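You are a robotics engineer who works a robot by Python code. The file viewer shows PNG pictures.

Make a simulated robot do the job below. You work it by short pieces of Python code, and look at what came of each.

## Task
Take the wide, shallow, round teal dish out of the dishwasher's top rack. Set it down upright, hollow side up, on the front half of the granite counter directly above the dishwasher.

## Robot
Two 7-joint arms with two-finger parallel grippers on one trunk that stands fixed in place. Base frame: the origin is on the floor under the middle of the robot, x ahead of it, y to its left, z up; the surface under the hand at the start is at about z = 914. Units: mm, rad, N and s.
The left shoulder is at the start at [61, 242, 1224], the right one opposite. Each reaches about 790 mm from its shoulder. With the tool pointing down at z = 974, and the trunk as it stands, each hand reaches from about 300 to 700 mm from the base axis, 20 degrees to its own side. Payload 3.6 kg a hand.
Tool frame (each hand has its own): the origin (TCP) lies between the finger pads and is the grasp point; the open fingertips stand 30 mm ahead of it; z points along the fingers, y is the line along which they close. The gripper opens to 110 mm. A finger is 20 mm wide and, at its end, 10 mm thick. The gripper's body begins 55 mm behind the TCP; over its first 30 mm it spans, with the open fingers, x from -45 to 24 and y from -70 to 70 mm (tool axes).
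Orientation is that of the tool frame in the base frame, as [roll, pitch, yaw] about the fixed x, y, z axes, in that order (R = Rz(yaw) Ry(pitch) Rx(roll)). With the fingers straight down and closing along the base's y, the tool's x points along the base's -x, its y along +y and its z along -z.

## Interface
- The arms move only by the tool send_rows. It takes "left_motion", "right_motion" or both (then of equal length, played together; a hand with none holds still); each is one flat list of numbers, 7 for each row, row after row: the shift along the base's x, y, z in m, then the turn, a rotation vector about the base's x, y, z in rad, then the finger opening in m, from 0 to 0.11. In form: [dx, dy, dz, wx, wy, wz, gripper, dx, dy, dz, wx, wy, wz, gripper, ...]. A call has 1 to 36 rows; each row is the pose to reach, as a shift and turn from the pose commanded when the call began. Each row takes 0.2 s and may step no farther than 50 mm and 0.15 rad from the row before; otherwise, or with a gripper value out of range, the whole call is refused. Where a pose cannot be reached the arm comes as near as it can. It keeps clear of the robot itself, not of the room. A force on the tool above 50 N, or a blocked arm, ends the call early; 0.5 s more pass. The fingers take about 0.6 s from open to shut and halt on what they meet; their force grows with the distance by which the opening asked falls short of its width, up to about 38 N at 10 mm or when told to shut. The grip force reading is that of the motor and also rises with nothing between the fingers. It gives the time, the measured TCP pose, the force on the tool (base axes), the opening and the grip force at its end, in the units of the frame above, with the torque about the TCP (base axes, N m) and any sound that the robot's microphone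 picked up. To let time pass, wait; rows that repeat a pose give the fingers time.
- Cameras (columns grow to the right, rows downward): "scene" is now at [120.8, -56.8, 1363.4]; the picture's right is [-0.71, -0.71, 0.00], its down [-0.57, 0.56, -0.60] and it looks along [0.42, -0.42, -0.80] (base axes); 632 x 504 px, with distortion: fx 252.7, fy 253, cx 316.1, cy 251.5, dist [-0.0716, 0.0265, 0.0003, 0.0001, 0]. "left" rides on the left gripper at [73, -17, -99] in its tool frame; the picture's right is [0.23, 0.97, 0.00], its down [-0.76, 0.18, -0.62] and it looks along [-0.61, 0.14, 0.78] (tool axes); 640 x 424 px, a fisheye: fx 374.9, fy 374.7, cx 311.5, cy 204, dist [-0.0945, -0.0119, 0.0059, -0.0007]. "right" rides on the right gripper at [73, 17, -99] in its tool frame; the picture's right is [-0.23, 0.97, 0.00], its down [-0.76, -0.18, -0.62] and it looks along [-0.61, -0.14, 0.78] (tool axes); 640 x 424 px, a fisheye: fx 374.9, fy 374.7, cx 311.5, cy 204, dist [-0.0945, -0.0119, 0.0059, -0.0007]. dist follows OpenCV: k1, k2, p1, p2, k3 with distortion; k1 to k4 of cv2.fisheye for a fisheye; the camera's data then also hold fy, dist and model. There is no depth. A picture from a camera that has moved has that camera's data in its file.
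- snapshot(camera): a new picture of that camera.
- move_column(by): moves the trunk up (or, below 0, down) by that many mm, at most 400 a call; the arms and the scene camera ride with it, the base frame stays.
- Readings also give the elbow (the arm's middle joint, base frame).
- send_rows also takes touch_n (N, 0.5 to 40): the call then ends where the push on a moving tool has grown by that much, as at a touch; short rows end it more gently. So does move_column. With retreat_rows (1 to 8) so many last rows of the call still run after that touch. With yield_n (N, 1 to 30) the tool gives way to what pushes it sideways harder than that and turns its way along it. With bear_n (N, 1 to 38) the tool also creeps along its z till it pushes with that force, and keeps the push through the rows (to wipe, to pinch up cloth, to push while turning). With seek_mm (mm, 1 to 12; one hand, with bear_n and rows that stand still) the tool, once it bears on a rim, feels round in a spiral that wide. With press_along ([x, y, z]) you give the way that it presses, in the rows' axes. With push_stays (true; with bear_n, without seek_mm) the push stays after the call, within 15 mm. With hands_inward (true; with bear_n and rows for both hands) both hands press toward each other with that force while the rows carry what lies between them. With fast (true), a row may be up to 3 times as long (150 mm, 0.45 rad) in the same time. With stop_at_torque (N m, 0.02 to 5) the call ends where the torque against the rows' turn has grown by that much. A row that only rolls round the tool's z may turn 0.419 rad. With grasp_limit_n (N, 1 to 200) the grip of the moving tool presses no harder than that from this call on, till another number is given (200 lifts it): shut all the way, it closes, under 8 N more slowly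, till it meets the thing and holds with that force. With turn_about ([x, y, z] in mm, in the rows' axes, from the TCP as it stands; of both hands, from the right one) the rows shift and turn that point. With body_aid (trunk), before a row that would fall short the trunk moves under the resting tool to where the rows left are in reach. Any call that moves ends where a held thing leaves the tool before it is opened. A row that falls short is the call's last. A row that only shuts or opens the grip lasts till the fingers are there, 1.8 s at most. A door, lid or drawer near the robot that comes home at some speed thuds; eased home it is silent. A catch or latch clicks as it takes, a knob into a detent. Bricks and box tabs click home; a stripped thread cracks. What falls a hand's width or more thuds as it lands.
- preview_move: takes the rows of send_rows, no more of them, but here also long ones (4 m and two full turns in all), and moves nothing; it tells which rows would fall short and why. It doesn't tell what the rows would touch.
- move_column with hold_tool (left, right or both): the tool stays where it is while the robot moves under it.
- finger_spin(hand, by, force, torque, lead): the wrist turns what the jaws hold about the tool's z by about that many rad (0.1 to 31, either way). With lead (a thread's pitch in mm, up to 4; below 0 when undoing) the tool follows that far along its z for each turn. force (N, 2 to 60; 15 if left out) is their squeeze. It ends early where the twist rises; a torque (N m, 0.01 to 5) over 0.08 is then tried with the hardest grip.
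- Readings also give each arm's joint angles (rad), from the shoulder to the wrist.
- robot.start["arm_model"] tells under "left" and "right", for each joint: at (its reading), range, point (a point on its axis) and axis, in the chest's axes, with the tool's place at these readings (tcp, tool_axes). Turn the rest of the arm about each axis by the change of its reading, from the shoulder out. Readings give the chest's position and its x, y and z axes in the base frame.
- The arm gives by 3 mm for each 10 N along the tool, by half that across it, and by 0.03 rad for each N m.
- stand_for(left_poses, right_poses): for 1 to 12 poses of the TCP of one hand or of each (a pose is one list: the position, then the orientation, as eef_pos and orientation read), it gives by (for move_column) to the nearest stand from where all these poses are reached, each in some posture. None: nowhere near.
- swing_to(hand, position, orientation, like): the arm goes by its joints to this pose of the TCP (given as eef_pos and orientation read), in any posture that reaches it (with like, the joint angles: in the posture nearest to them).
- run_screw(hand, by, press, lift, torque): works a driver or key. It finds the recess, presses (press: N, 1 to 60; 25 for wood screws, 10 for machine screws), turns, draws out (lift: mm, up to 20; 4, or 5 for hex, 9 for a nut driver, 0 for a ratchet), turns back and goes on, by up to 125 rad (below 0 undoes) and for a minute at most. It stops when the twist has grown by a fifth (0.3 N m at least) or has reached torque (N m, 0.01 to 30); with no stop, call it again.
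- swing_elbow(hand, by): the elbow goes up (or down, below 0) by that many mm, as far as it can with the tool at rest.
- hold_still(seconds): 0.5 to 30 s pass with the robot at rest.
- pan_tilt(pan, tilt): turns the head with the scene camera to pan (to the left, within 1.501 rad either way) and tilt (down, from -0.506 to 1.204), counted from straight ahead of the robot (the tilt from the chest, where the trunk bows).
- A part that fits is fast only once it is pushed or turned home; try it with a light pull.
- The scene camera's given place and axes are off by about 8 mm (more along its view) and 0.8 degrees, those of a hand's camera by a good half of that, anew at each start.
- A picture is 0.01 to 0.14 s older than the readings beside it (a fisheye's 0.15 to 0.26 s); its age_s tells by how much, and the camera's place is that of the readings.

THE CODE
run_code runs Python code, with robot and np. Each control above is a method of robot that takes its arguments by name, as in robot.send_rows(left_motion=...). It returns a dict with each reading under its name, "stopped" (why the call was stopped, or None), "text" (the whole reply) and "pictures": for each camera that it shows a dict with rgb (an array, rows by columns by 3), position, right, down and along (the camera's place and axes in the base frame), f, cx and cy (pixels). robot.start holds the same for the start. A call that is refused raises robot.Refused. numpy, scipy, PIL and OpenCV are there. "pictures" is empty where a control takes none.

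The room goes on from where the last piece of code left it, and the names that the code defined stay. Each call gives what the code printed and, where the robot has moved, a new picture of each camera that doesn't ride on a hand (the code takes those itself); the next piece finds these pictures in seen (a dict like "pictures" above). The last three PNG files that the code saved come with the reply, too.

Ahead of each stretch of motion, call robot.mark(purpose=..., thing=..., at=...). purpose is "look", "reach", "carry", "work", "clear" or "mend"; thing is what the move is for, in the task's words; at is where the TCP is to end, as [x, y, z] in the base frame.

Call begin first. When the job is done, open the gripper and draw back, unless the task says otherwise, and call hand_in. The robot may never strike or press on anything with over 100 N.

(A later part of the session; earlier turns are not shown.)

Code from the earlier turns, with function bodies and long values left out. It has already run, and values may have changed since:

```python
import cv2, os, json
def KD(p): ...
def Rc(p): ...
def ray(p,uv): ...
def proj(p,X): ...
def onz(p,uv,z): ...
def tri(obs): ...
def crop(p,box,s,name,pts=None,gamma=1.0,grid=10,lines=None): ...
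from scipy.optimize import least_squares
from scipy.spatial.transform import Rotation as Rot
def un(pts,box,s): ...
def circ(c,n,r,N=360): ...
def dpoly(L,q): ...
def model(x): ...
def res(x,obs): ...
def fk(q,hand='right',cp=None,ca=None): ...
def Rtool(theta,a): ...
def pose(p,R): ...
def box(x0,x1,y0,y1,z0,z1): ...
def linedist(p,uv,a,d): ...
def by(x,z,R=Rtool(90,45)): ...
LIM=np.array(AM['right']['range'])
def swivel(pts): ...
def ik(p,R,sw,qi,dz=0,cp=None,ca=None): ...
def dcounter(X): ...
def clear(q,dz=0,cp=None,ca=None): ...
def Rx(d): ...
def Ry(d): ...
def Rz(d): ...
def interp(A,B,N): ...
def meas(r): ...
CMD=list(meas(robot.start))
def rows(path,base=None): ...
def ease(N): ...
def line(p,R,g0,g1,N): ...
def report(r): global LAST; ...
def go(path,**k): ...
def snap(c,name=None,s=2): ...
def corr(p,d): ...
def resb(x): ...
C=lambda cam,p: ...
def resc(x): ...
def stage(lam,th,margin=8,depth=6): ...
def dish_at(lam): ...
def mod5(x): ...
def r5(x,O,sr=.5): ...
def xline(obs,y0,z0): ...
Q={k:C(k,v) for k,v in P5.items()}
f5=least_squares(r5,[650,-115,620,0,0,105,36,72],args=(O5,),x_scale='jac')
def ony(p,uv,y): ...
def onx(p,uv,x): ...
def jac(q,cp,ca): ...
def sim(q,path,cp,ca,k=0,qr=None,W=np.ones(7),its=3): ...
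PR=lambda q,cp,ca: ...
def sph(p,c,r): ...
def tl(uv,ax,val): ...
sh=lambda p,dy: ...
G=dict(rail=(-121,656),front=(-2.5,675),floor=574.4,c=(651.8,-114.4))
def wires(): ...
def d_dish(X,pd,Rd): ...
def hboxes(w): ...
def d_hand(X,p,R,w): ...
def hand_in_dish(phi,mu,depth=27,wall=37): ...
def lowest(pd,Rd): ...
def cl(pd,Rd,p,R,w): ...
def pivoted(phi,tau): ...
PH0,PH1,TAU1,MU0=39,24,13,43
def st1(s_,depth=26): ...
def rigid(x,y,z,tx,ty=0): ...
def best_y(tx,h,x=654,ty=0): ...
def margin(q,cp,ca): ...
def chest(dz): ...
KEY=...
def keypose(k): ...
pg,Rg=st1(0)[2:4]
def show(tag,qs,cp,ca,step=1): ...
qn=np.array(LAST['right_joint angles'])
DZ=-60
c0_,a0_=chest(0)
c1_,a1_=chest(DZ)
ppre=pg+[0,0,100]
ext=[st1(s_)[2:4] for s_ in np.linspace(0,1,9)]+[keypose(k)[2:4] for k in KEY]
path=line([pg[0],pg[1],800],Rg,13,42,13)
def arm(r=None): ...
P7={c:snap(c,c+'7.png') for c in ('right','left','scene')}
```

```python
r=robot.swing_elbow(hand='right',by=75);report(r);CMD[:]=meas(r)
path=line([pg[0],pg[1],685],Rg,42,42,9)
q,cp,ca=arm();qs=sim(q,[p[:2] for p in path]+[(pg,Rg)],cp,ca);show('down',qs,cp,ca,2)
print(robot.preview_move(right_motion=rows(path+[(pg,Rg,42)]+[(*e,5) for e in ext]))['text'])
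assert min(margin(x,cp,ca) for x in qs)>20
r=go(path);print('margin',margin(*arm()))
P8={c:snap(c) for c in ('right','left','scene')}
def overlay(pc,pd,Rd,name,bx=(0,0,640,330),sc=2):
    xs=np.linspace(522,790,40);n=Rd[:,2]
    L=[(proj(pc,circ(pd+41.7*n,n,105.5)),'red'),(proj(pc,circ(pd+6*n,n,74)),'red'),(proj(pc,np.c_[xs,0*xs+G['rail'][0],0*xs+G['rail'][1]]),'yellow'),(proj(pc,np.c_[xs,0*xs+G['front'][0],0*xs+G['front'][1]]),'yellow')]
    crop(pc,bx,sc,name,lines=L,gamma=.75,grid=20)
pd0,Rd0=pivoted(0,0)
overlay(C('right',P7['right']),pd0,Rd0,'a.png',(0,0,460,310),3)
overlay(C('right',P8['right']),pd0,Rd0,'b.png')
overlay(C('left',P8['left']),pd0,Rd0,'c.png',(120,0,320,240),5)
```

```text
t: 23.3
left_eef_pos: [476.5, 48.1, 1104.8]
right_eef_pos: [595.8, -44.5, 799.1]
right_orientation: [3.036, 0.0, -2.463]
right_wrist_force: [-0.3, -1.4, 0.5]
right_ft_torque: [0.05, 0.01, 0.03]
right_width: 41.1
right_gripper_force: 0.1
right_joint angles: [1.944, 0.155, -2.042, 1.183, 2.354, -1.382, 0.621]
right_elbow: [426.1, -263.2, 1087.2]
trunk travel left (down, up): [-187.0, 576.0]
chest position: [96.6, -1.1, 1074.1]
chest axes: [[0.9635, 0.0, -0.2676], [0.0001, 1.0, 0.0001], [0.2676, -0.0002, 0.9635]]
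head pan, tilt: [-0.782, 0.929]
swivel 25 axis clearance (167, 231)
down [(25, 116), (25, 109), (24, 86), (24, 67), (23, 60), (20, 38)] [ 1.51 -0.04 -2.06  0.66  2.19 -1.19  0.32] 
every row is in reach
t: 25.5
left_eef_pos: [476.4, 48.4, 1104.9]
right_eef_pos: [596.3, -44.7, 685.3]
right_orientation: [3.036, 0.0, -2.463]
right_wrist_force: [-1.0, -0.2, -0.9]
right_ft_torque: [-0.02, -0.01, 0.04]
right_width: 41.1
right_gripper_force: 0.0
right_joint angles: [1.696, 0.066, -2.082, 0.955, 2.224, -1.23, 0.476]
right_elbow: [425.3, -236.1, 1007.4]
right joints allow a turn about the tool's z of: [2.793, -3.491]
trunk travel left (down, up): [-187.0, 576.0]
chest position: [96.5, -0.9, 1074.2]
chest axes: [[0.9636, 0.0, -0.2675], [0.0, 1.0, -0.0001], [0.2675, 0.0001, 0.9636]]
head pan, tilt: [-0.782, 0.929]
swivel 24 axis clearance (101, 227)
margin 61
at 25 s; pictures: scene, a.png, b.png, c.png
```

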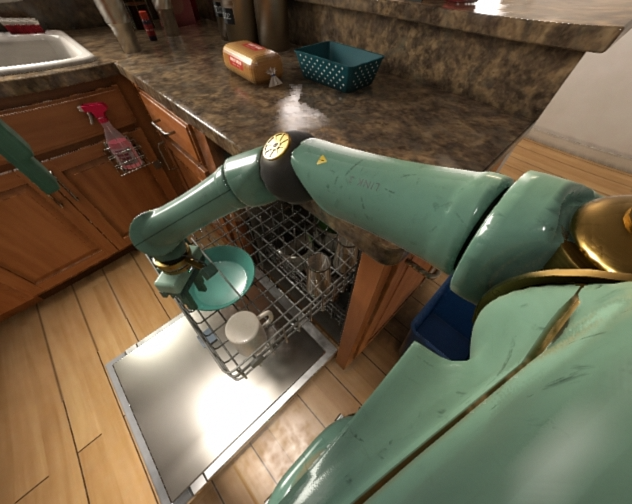

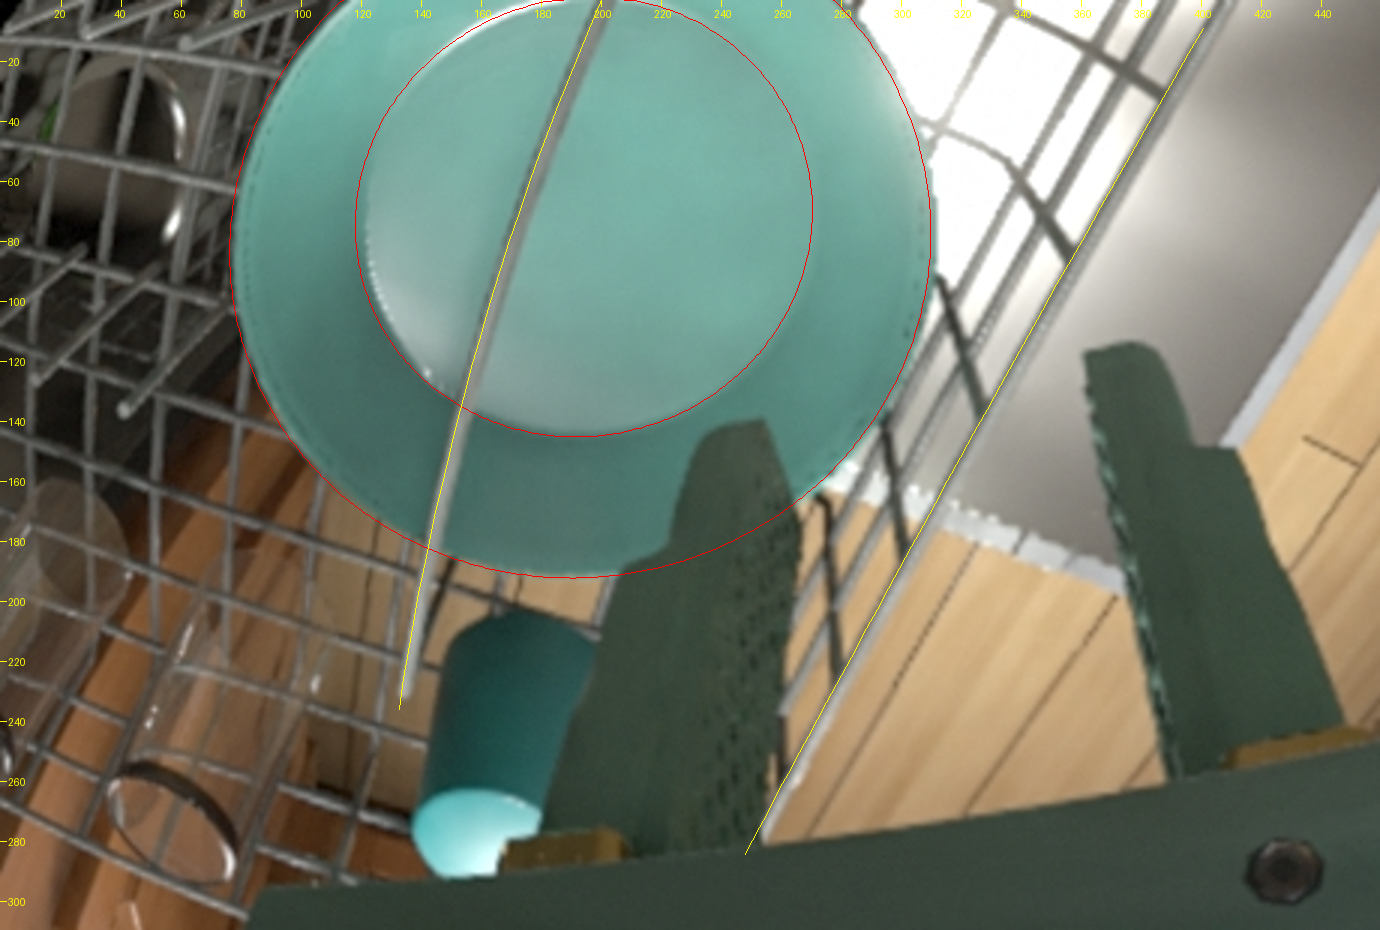

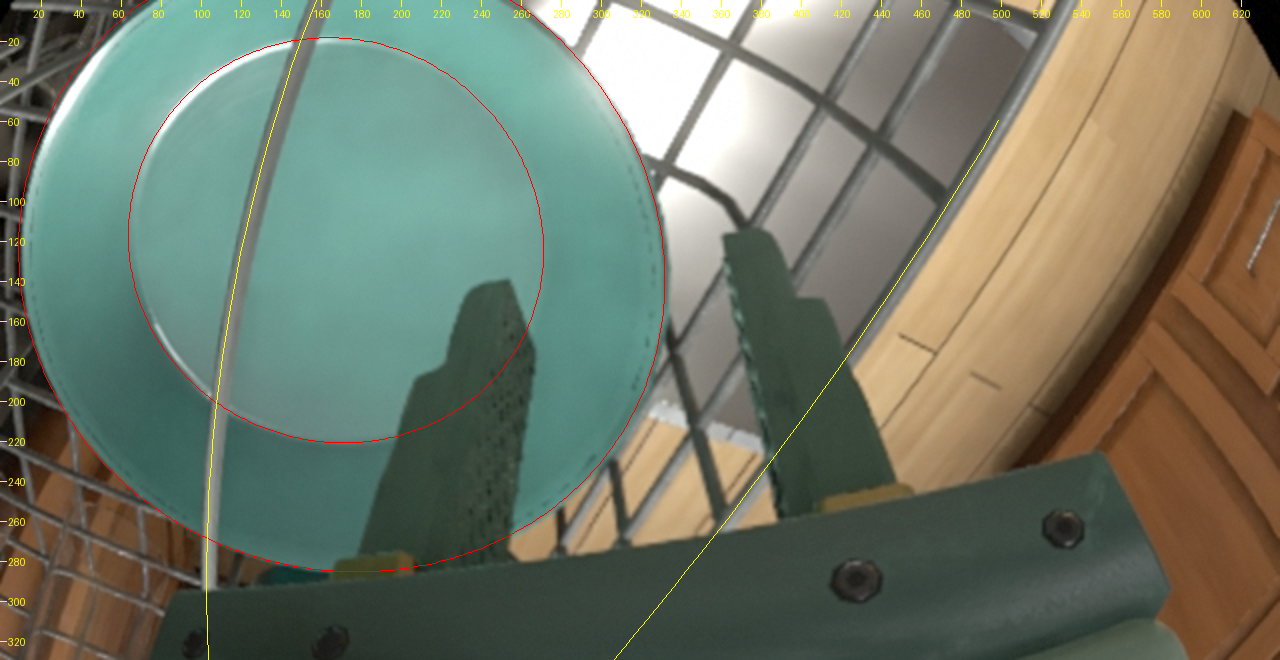

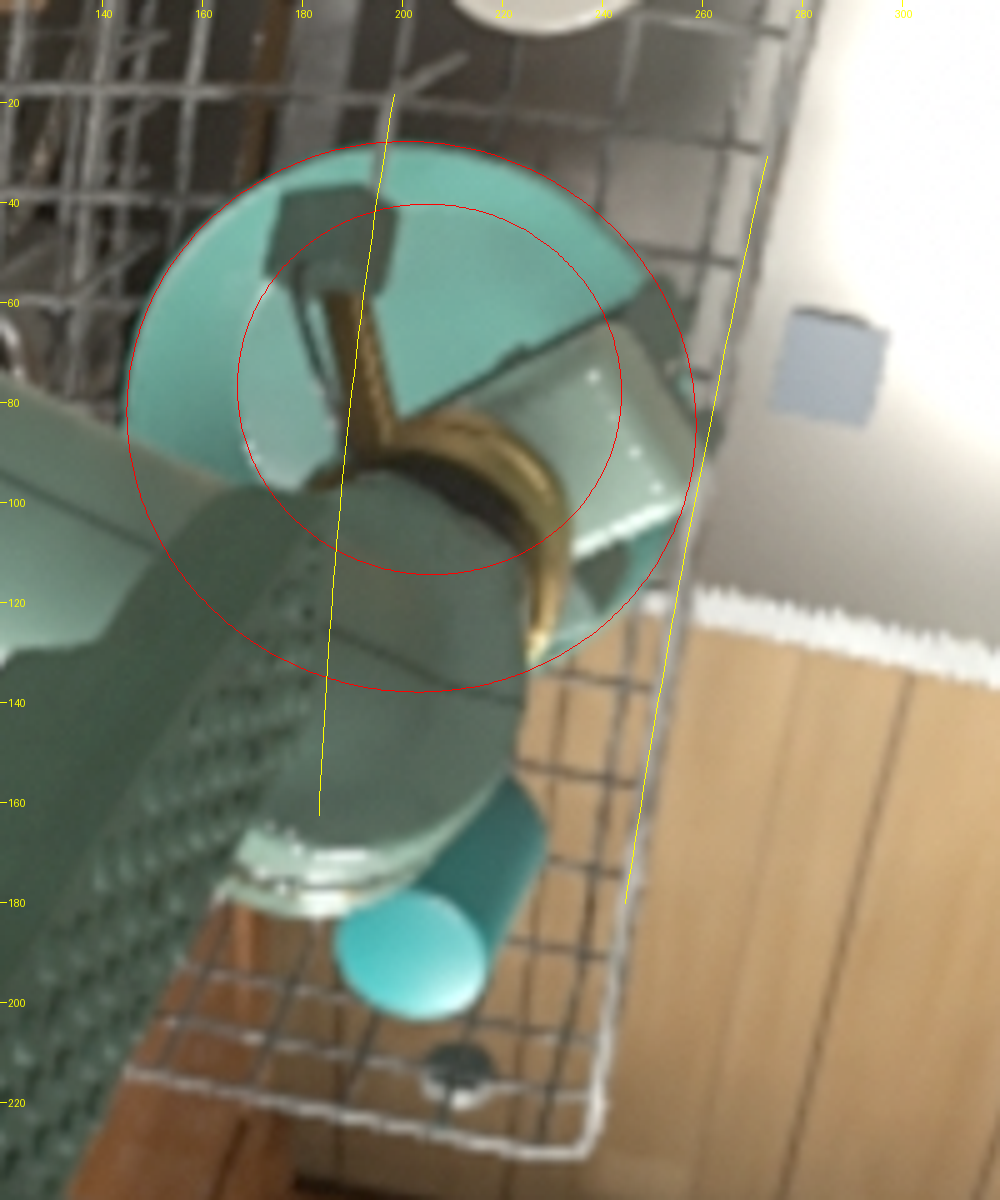

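```python
R7=C('right',P7['right']);R8=C('right',P8['right'])
print('rail',xline([(Q['right'],un([(5,593),(190,795),(390,988),(605,1160)],(0,0),4)),(R7,un([(598,15),(520,230),(466,405),(425,600),(407,690)],(0,0),3)),(R8,un([(312,12),(262,170),(228,350),(213,500),(210,580)],(0,0),2))],-118,660))
print('front',xline([(Q['right'],un([(727,10),(815,205),(925,440),(1025,650),(1200,975),(1252,1085)],(0,0),4)),(R7,un([(1222,15),(1085,258),(985,425),(880,610),(775,810)],(0,0),3)),(R8,un([(1050,20),(958,195),(865,340),(740,508)],(0,0),2))],-3,679))
def edge_pts(pc,c,n,r=105.5,span=10,N=90,thr=.10):
    a=cv2.GaussianBlur(pc['rgb'].astype(np.float32),(0,0),.8)
    from scipy.ndimage import map_coordinates as mc
    tealn=(a[...,1]-a[...,0])/(a[...,1]+a[...,0]+8)
    U=proj(pc,circ(c,n,r,N));cen=U[:-1].mean(0);out=[];s_=np.arange(-span,span+.01,.25)
    for i in range(N):
        t=U[i+1]-U[i-1 if i else N-1];nn=np.array([t[1],-t[0]])/np.linalg.norm(t)
        if nn@(U[i]-cen)<0: nn=-nn
        X=U[i]+np.outer(s_,nn)
        if X.min()<1 or X[:,0].max()>a.shape[1]-2 or X[:,1].max()>a.shape[0]-2: continue
        g=mc(a[...,1]-a[...,0],X[:,::-1].T,order=1);v=mc(tealn,X[:,::-1].T,order=1)
        if v[:8].mean()<thr or v[-12:].mean()>.035: continue
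        d=np.gradient(g);k=int(np.argmin(d))
        if 4<k<len(s_)-5: out.append(X[k])
    return np.array(out)
O8=[(p,'r',edge_pts(p,pd0+[0,0,41.7],np.array([0,0,1.]))) for p in (Q['right'],R7,R8)]
print([len(o[2]) for o in O8])
f8=least_squares(r5,f5.x,args=(O8,),loss='soft_l1',f_scale=.7);print(f8.x,np.median(np.abs(f8.fun)))
```

```text
rail (array([-118.5,  663.7]), array([0.9, 0.7, 0.3, 0.4, 1.1, 0.2, 0.3, 0.9, 0.2, 1.2, 0.5, 1.1, 1.3, 1. ]))
front (array([ -1.5, 674.4]), array([1. , 1.2, 1.4, 1.9, 0.6, 0.5, 2. , 2.7, 0.9, 0. , 1. , 3.2, 0.7, 1.8, 0.8]))
[60, 57, 56]
[ 652.36  -112.073  618.209    0.019    0.014  104.189   35.83    73.824] 0.5303205611338361
at 25 s; pictures: none, as the robot has not moved
```

```python
G.update(rail=(-119.3,661),front=(-1.5,674.4),floor=575.5,c=(652.2,-113));WI=wires()
a=st1(0,27.5);pg,Rg=a[2:4];print(pg,cl(*a[:4],41))
r=go(line(pg+[-0.8,0,0],Rg,42,42,8),touch_n=4);print('margin',margin(*arm()))
P9={c:snap(c) for c in ('right','left','scene')}
overlay(C('right',P9['right']),*pivoted(0,0),'a.png')
crop(P9['scene'],(120,190,300,370),6,'b.png',gamma=.75)
```

```text
[595.708 -43.238 618.102] {'d_rail': 39.3, 'd_front': 3.6, 'd_post': 22.1, 'h_rail': 11.6, 'h_front': 0.0, 'h_mug': 40.9, 'floor': 0.0}
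t: 28.7
left_eef_pos: [476.4, 48.3, 1104.9]
right_eef_pos: [595.7, -43.4, 617.8]
right_orientation: [3.036, 0.0, -2.463]
right_wrist_force: [0.9, 0.7, -0.3]
right_ft_torque: [-0.01, 0.01, 0.01]
right_width: 41.1
right_gripper_force: 0.1
right_joint angles: [1.506, -0.033, -2.046, 0.672, 2.173, -1.197, 0.33]
right_elbow: [405.6, -205.7, 954.1]
right joints allow a turn about the tool's z of: [2.793, -3.316]
trunk travel left (down, up): [-187.0, 576.0]
chest position: [96.4, -1.0, 1074.2]
chest axes: [[0.9636, 0.0, -0.2674], [0.0, 1.0, 0.0], [0.2674, 0.0, 0.9636]]
head pan, tilt: [-0.782, 0.929]
swivel 19 axis clearance (75, 238)
margin 36
at 29 s; pictures: scene, a.png, b.png
```

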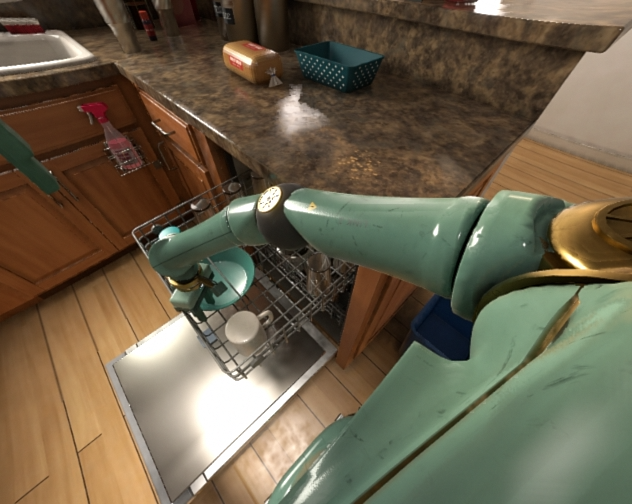

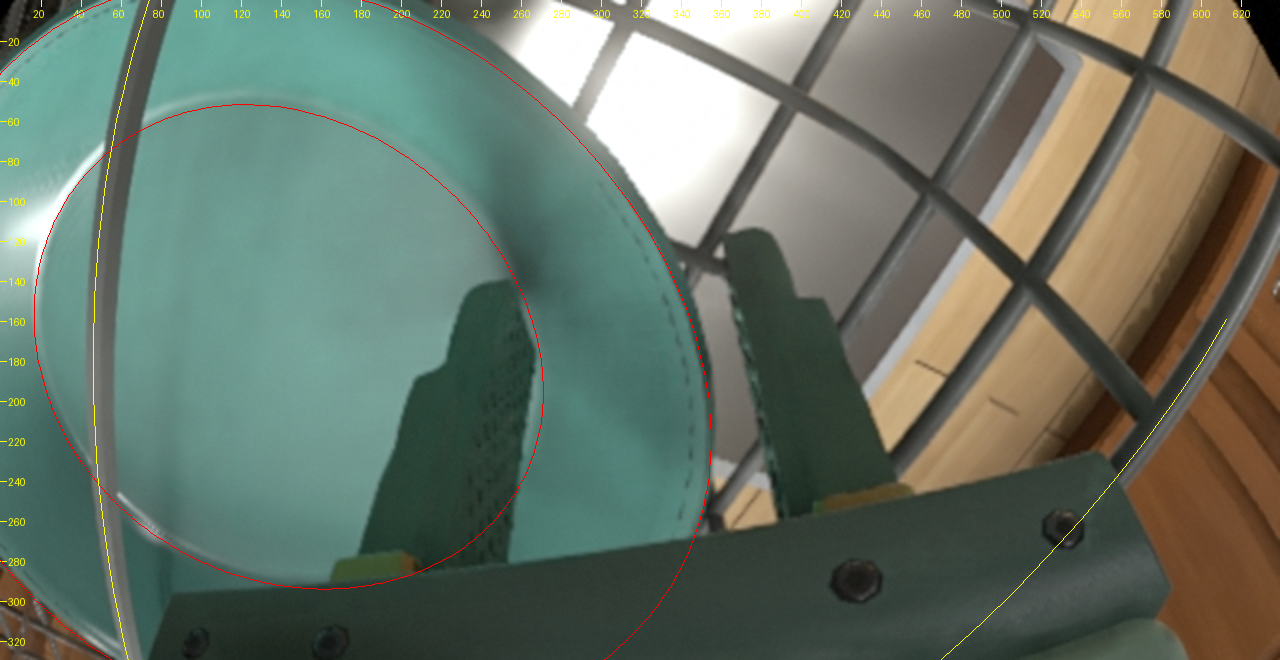

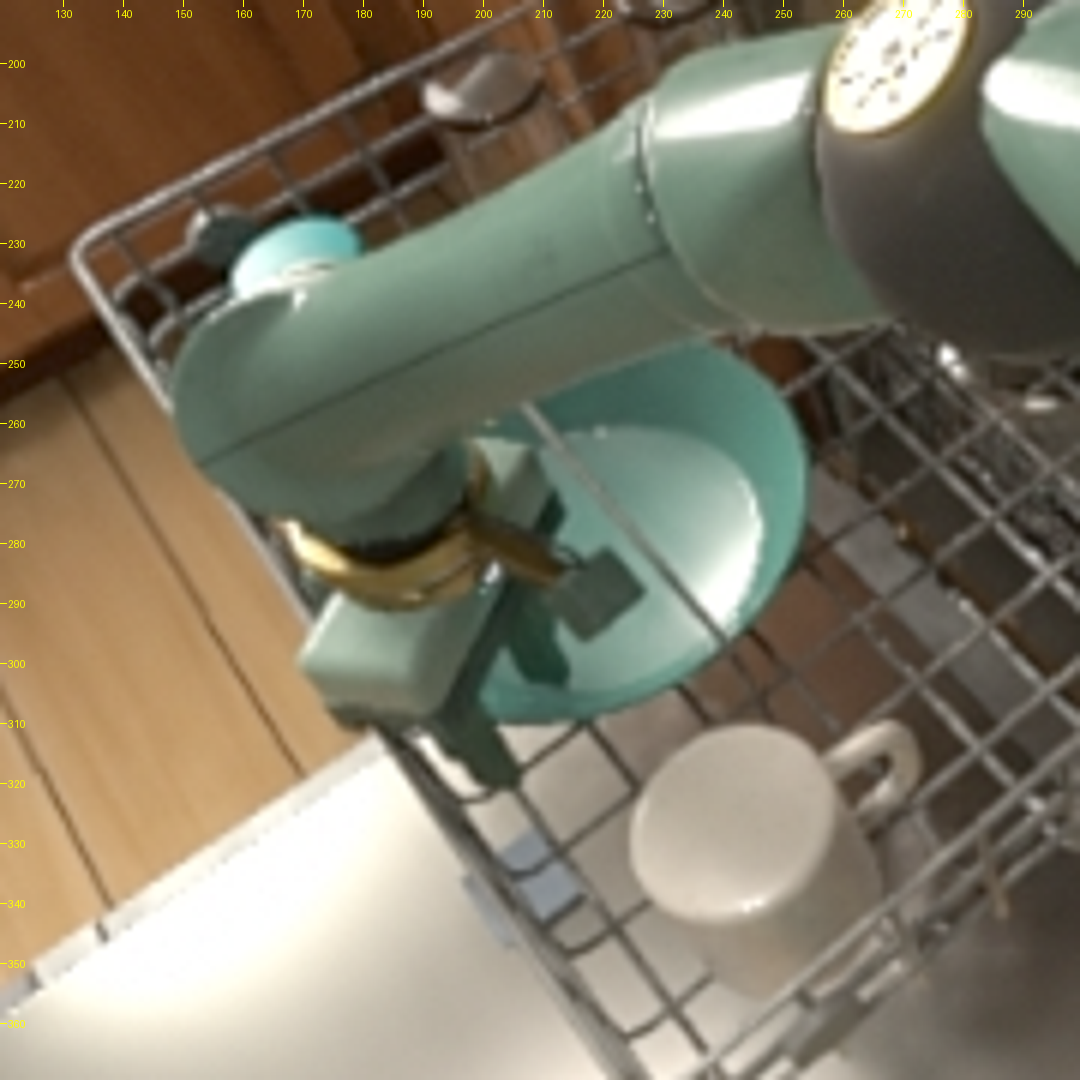

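```python
r=go([(CMD[0],CMD[1],0)]*2,grasp_limit_n=20)
P10={c:snap(c) for c in ('right',)}
overlay(C('right',P10['right']),*pivoted(0,0),'a.png')
```

```text
t: 29.8
left_eef_pos: [474.0, 47.5, 1104.7]
right_eef_pos: [595.6, -42.5, 619.3]
right_orientation: [3.06, 0.001, -2.463]
right_wrist_force: [-0.7, 0.6, 5.2]
right_mean force: [-0.39, -0.35, 1.75]
right_ft_torque: [-0.63, -0.35, -0.16]
right_width: 29.9
right_gripper_force: 17.6
right_joint angles: [1.515, -0.035, -2.063, 0.689, 2.152, -1.185, 0.356]
right_elbow: [405.4, -206.3, 956.2]
right joints allow a turn about the tool's z of: [2.793, -3.316]
trunk travel left (down, up): [-187.0, 576.0]
chest position: [95.2, 0.2, 1073.4]
chest axes: [[0.9638, 0.0, -0.2666], [-0.0001, 1.0, -0.0002], [0.2666, 0.0002, 0.9638]]
head pan, tilt: [-0.782, 0.929]
swivel 20 axis clearance (78, 242)
at 30 s; pictures: scene, a.png
```

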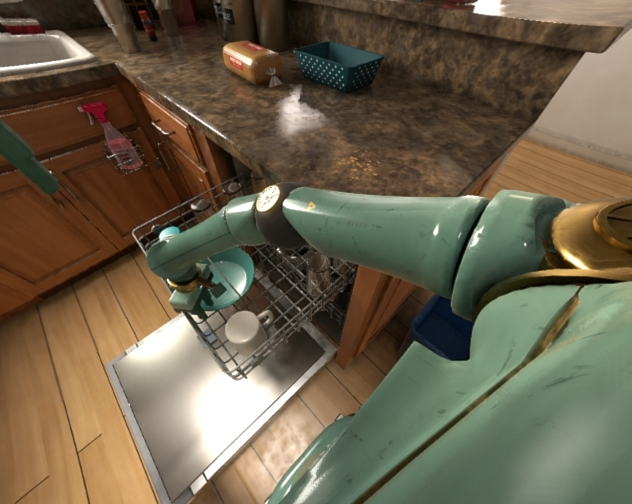

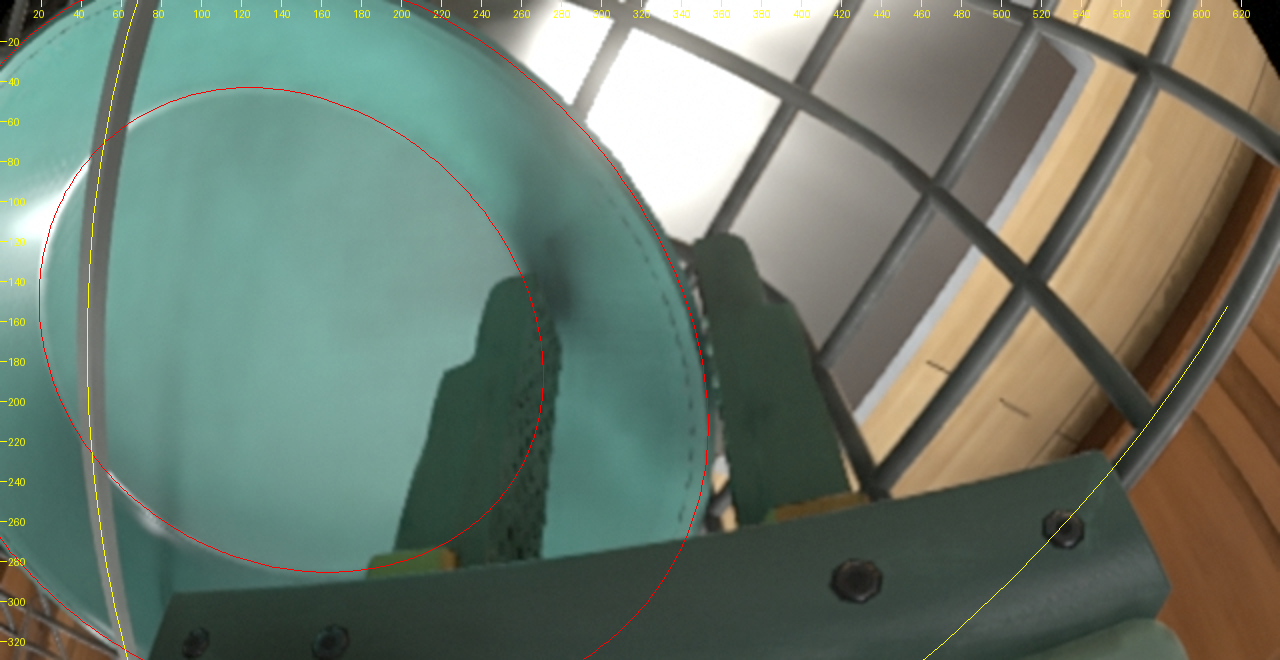

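```python
path=[(*st1(s_,27)[2:4],0) for s_ in ease(12)];path.append(path[-1])
print([cl(*st1(s_,27)) for s_ in (.5,.8,1)])
robot.mark(purpose='mend',thing='teal dish',at=[float(v) for v in path[-1][0].round()])
r=go(path);print('margin',margin(*arm()),path[-1][0])
P11={c:snap(c) for c in ('scene','left','right')}
a=st1(1,27)
overlay(C('right',P11['right']),a[0],a[1],'a.png')
overlay(C('scene',P11['scene']),a[0],a[1],'b.png',(100,190,300,380),5)
overlay(C('left',P11['left']),a[0],a[1],'c.png',(120,0,380,240),4)
```

```text
[{'d_rail': 25.4, 'd_front': 9.8, 'd_post': 18.0, 'h_rail': 43.1, 'h_front': 5.4, 'h_mug': 57.0, 'floor': 0.0}, {'d_rail': 18.4, 'd_front': 15.5, 'd_post': 15.1, 'h_rail': 60.4, 'h_front': 2.5, 'h_mug': 63.0, 'floor': 0.0}, {'d_rail': 14.3, 'd_front': 19.6, 'd_post': 12.9, 'h_rail': 62.5, 'h_front': 2.1, 'h_mug': 66.9, 'floor': 0.0}]
t: 32.7
left_eef_pos: [476.9, 48.8, 1103.1]
right_eef_pos: [613.6, -34.4, 655.6]
right_orientation: [-2.736, 0.021, -2.728]
right_wrist_force: [0.3, -0.6, -4.6]
right_ft_torque: [0.41, 0.19, -0.01]
right_width: 6.9
right_gripper_force: 19.0
right_joint angles: [1.541, -0.229, -2.098, 0.625, 1.819, -1.503, 1.065]
right_elbow: [398.2, -144.1, 963.6]
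right joints allow a turn about the tool's z of: [1.92, -4.014]
trunk travel left (down, up): [-187.0, 576.0]
chest position: [96.6, -0.2, 1073.1]
chest axes: [[0.9633, 0.0, -0.2683], [0.0, 1.0, 0.0001], [0.2683, -0.0001, 0.9633]]
head pan, tilt: [-0.782, 0.929]
swivel 20 axis clearance (136, 314)
margin 88 [613.955 -33.813 658.409]
at 33 s; pictures: scene, a.png, b.png, c.png
```

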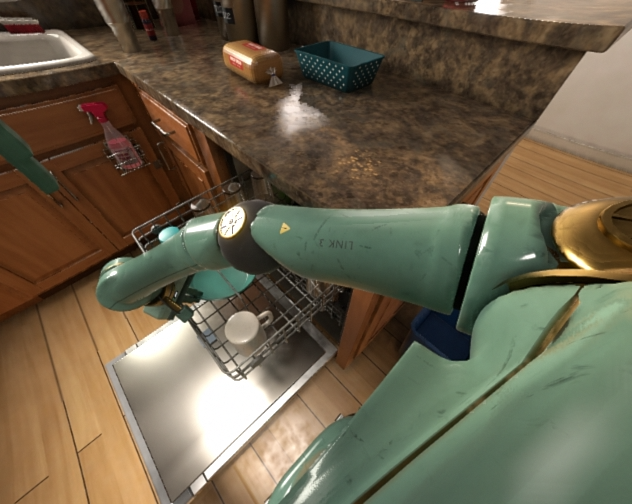

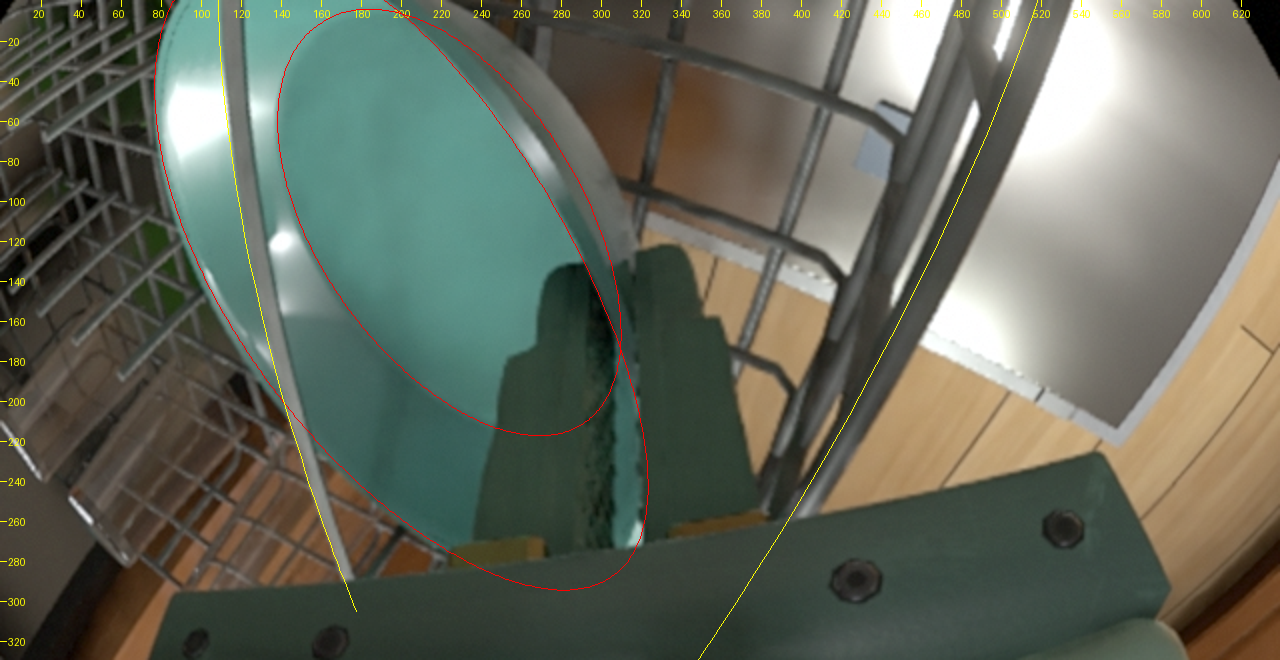

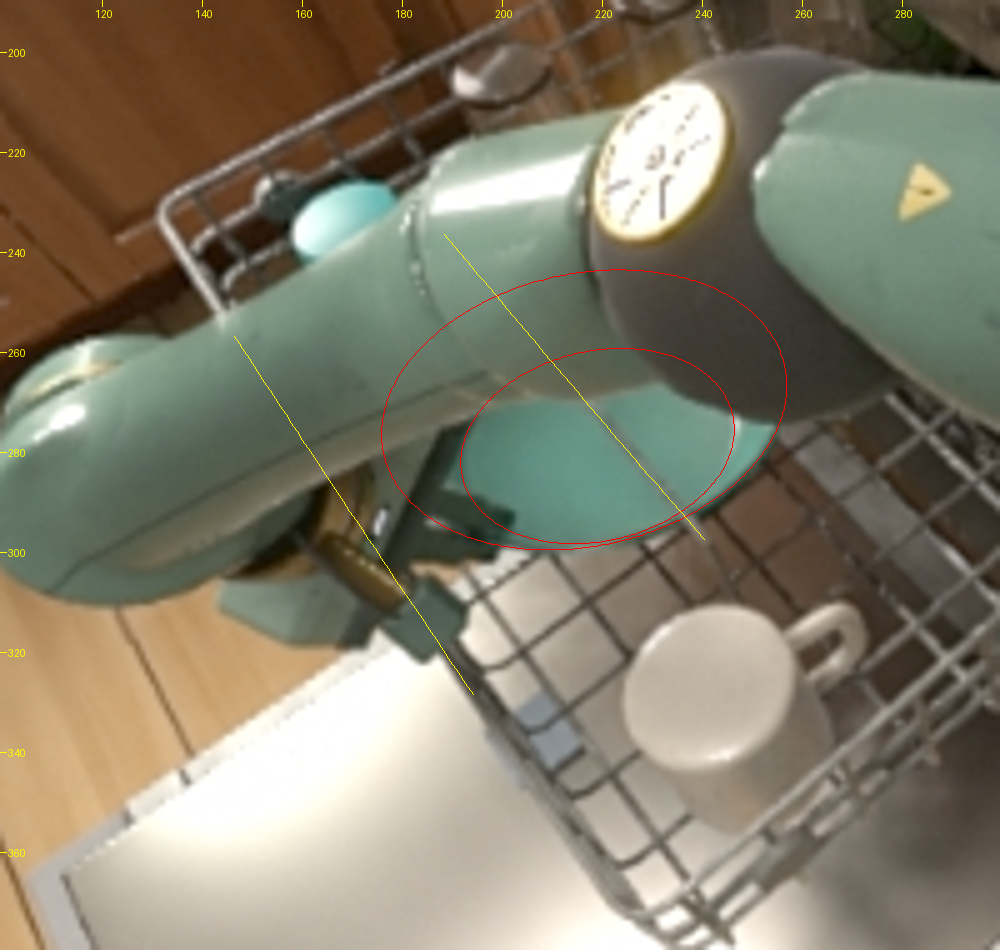

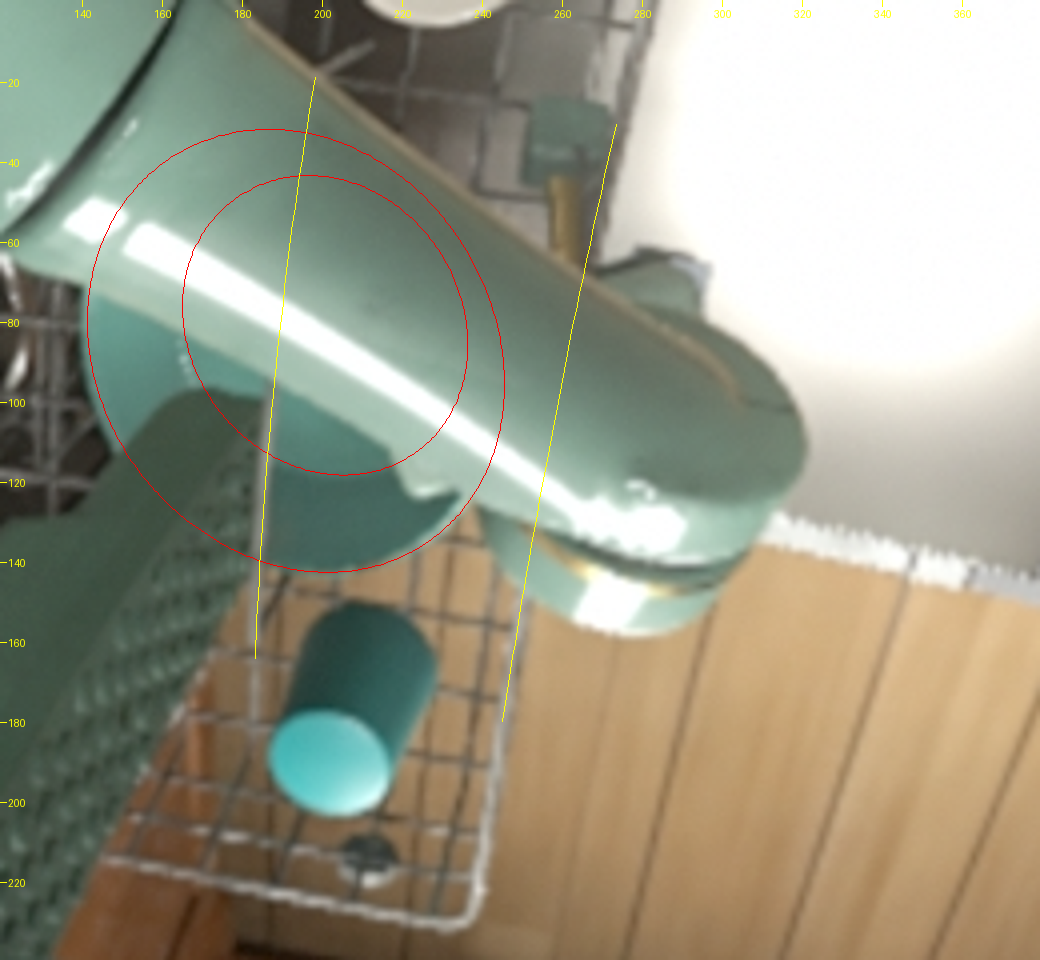

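```python
G.update(rail=(-118.7,662),front=(-1.0,674.4));WI=wires();GH=hand_in_dish(PH1,0,27)
for tx,h in ((20,4),(25,4),(30,4),(35,4),(40,5),(45,9),(49,18)):
    y,z,sc,ok=best_y(tx,h);print(tx,h,y,sc,ok)
KEY=[(653.5,-115,3,16,2),(654,-108,4,20,0.5),(654,-95,4,25,0),(654,-86,4,30,0),(654,-77,4,35,0),(654,-70,5,40,0),(654,-61,9,45,0),(654,-48,18,48,0),(654,-33,35,49,0),(654,-18,58,49,0),(654,-14,85,47,0),(654,-22,115,45,0)]
for k in KEY: print(k,cl(*keypose(k)))
SAG=np.array([0,0,2.5])
kp=[(keypose(k)[2]+SAG,keypose(k)[3]) for k in KEY]
q,cp,ca=arm();show('out',sim(q,kp,cp,ca),cp,ca)
path=[(*CMD,0)]+[(*e,0) for e in interp(CMD,kp[0],2)+interp(kp[0],kp[1],2)];path.append(path[-1])
robot.mark(purpose='mend',thing='teal dish',at=[float(v) for v in kp[-1][0].round()])
r=go(path,grasp_limit_n=200)
P12={c:snap(c) for c in ('scene','left','right')}
def held(r=None):
    p,R=meas(r or LAST);Rd=R@GH[1].T;return p-Rd@GH[0],Rd
pd,Rd=held();print(pd,Rot.from_matrix(Rd).as_euler('xyz',degrees=True),cl(pd,Rd,*meas(LAST),6))
overlay(C('right',P12['right']),pd,Rd,'a.png')
overlay(C('scene',P12['scene']),pd,Rd,'b.png',(100,190,300,380),5)
overlay(C('left',P12['left']),pd,Rd,'c.png',(120,0,380,240),4)
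```

```text
20 4 -109.0 10.9 (np.float64(-128.0), np.float64(-100.0))
25 4 -95.0 10.3 (np.float64(-114.0), np.float64(-87.0))
30 4 -87.0 9.1 (np.float64(-101.0), np.float64(-80.0))
35 4 -77.0 10.3 (np.float64(-91.0), np.float64(-68.0))
40 5 -71.0 10.5 (np.float64(-84.0), np.float64(-63.0))
45 9 -60.0 12.5 (np.float64(-75.0), np.float64(-46.0))
49 18 -47.0 15.8 (np.float64(-65.0), np.float64(-29.0))
(653.5, -115, 3, 16, 2) {'d_rail': 11.9, 'd_front': 21.2, 'd_post': 14.2, 'h_rail': 59.5, 'h_front': 8.5, 'h_mug': 71.1, 'floor': 3.0}
(654, -108, 4, 20, 0.5) {'d_rail': 10.4, 'd_front': 19.8, 'd_post': 19.9, 'h_rail': 61.4, 'h_front': 10.0, 'h_mug': 77.0, 'floor': 4.0}
(654, -95, 4, 25, 0) {'d_rail': 10.3, 'd_front': 15.6, 'd_post': 24.2, 'h_rail': 69.5, 'h_front': 10.3, 'h_mug': 88.1, 'floor': 4.0}
(654, -86, 4, 30, 0) {'d_rail': 9.6, 'd_front': 13.7, 'd_post': 24.8, 'h_rail': 74.5, 'h_front': 8.2, 'h_mug': 98.2, 'floor': 4.0}
(654, -77, 4, 35, 0) {'d_rail': 10.6, 'd_front': 11.3, 'd_post': 26.0, 'h_rail': 80.1, 'h_front': 10.3, 'h_mug': 107.0, 'floor': 4.0}
(654, -70, 5, 40, 0) {'d_rail': 11.2, 'd_front': 9.7, 'd_post': 27.2, 'h_rail': 84.3, 'h_front': 18.7, 'h_mug': 114.5, 'floor': 5.0}
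(654, -61, 9, 45, 0) {'d_rail': 12.4, 'd_front': 13.2, 'd_post': 29.6, 'h_rail': 91.8, 'h_front': 29.5, 'h_mug': 123.2, 'floor': 9.0}
(654, -48, 18, 48, 0) {'d_rail': 15.3, 'd_front': 15.0, 'd_post': 35.0, 'h_rail': 106.4, 'h_front': 42.2, 'h_mug': 134.7, 'floor': 18.0}
(654, -33, 35, 49, 0) {'d_rail': 15.5, 'd_front': 16.4, 'd_post': 43.2, 'h_rail': 127.8, 'h_front': 58.3, 'h_mug': 148.3, 'floor': 35.0}
(654, -18, 58, 49, 0) {'d_rail': 11.7, 'd_front': 20.1, 'd_post': 40.0, 'h_rail': 153.5, 'h_front': 80.8, 'h_mug': 165.8, 'floor': 58.0}
(654, -14, 85, 47, 0) {'d_rail': 1.8, 'd_front': 34.3, 'd_post': 40.0, 'h_rail': 174.0, 'h_front': 105.5, 'h_mug': 182.8, 'floor': 85.0}
(654, -22, 115, 45, 0) {'d_rail': 30.5, 'd_front': 40.0, 'd_post': 40.0, 'h_rail': 189.8, 'h_front': 132.1, 'h_mug': 199.2, 'floor': 115.0}
out [(22, 84), (22, 82), (21, 79), (20, 75), (18, 71), (17, 65), (15, 61), (14, 65), (13, 77), (14, 96), (15, 109), (16, 115), (16, 115)] [ 1.94  0.16 -1.86  1.36  1.9  -1.26  1.26] 
t: 34.4
left_eef_pos: [477.0, 48.8, 1103.0]
right_eef_pos: [612.6, -32.6, 682.6]
right_orientation: [-2.83, 0.127, -2.744]
right_wrist_force: [-0.7, -0.2, -5.1]
right_ft_torque: [0.45, 0.25, -0.01]
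right_width: 6.8
right_gripper_force: 38.3
right_joint angles: [1.634, -0.058, -2.026, 0.969, 1.712, -1.429, 1.232]
right_elbow: [415.0, -194.1, 993.2]
right joints allow a turn about the tool's z of: [1.745, -4.189]
trunk travel left (down, up): [-187.0, 576.0]
chest position: [97.1, -0.5, 1073.5]
chest axes: [[0.9636, 0.0, -0.2673], [0.0, 1.0, 0.0001], [0.2673, -0.0001, 0.9636]]
head pan, tilt: [-0.782, 0.929]
swivel 18 axis clearance (110, 293)
[ 654.299 -107.062  607.303] [20.413  0.953  0.181] {'d_rail': 7.4, 'd_front': 20.1, 'd_post': 20.8, 'h_rail': 61.1, 'h_front': 10.1, 'h_mug': 81.0, 'floor': 6.0}
at 34 s; pictures: scene, a.png, b.png, c.png
```

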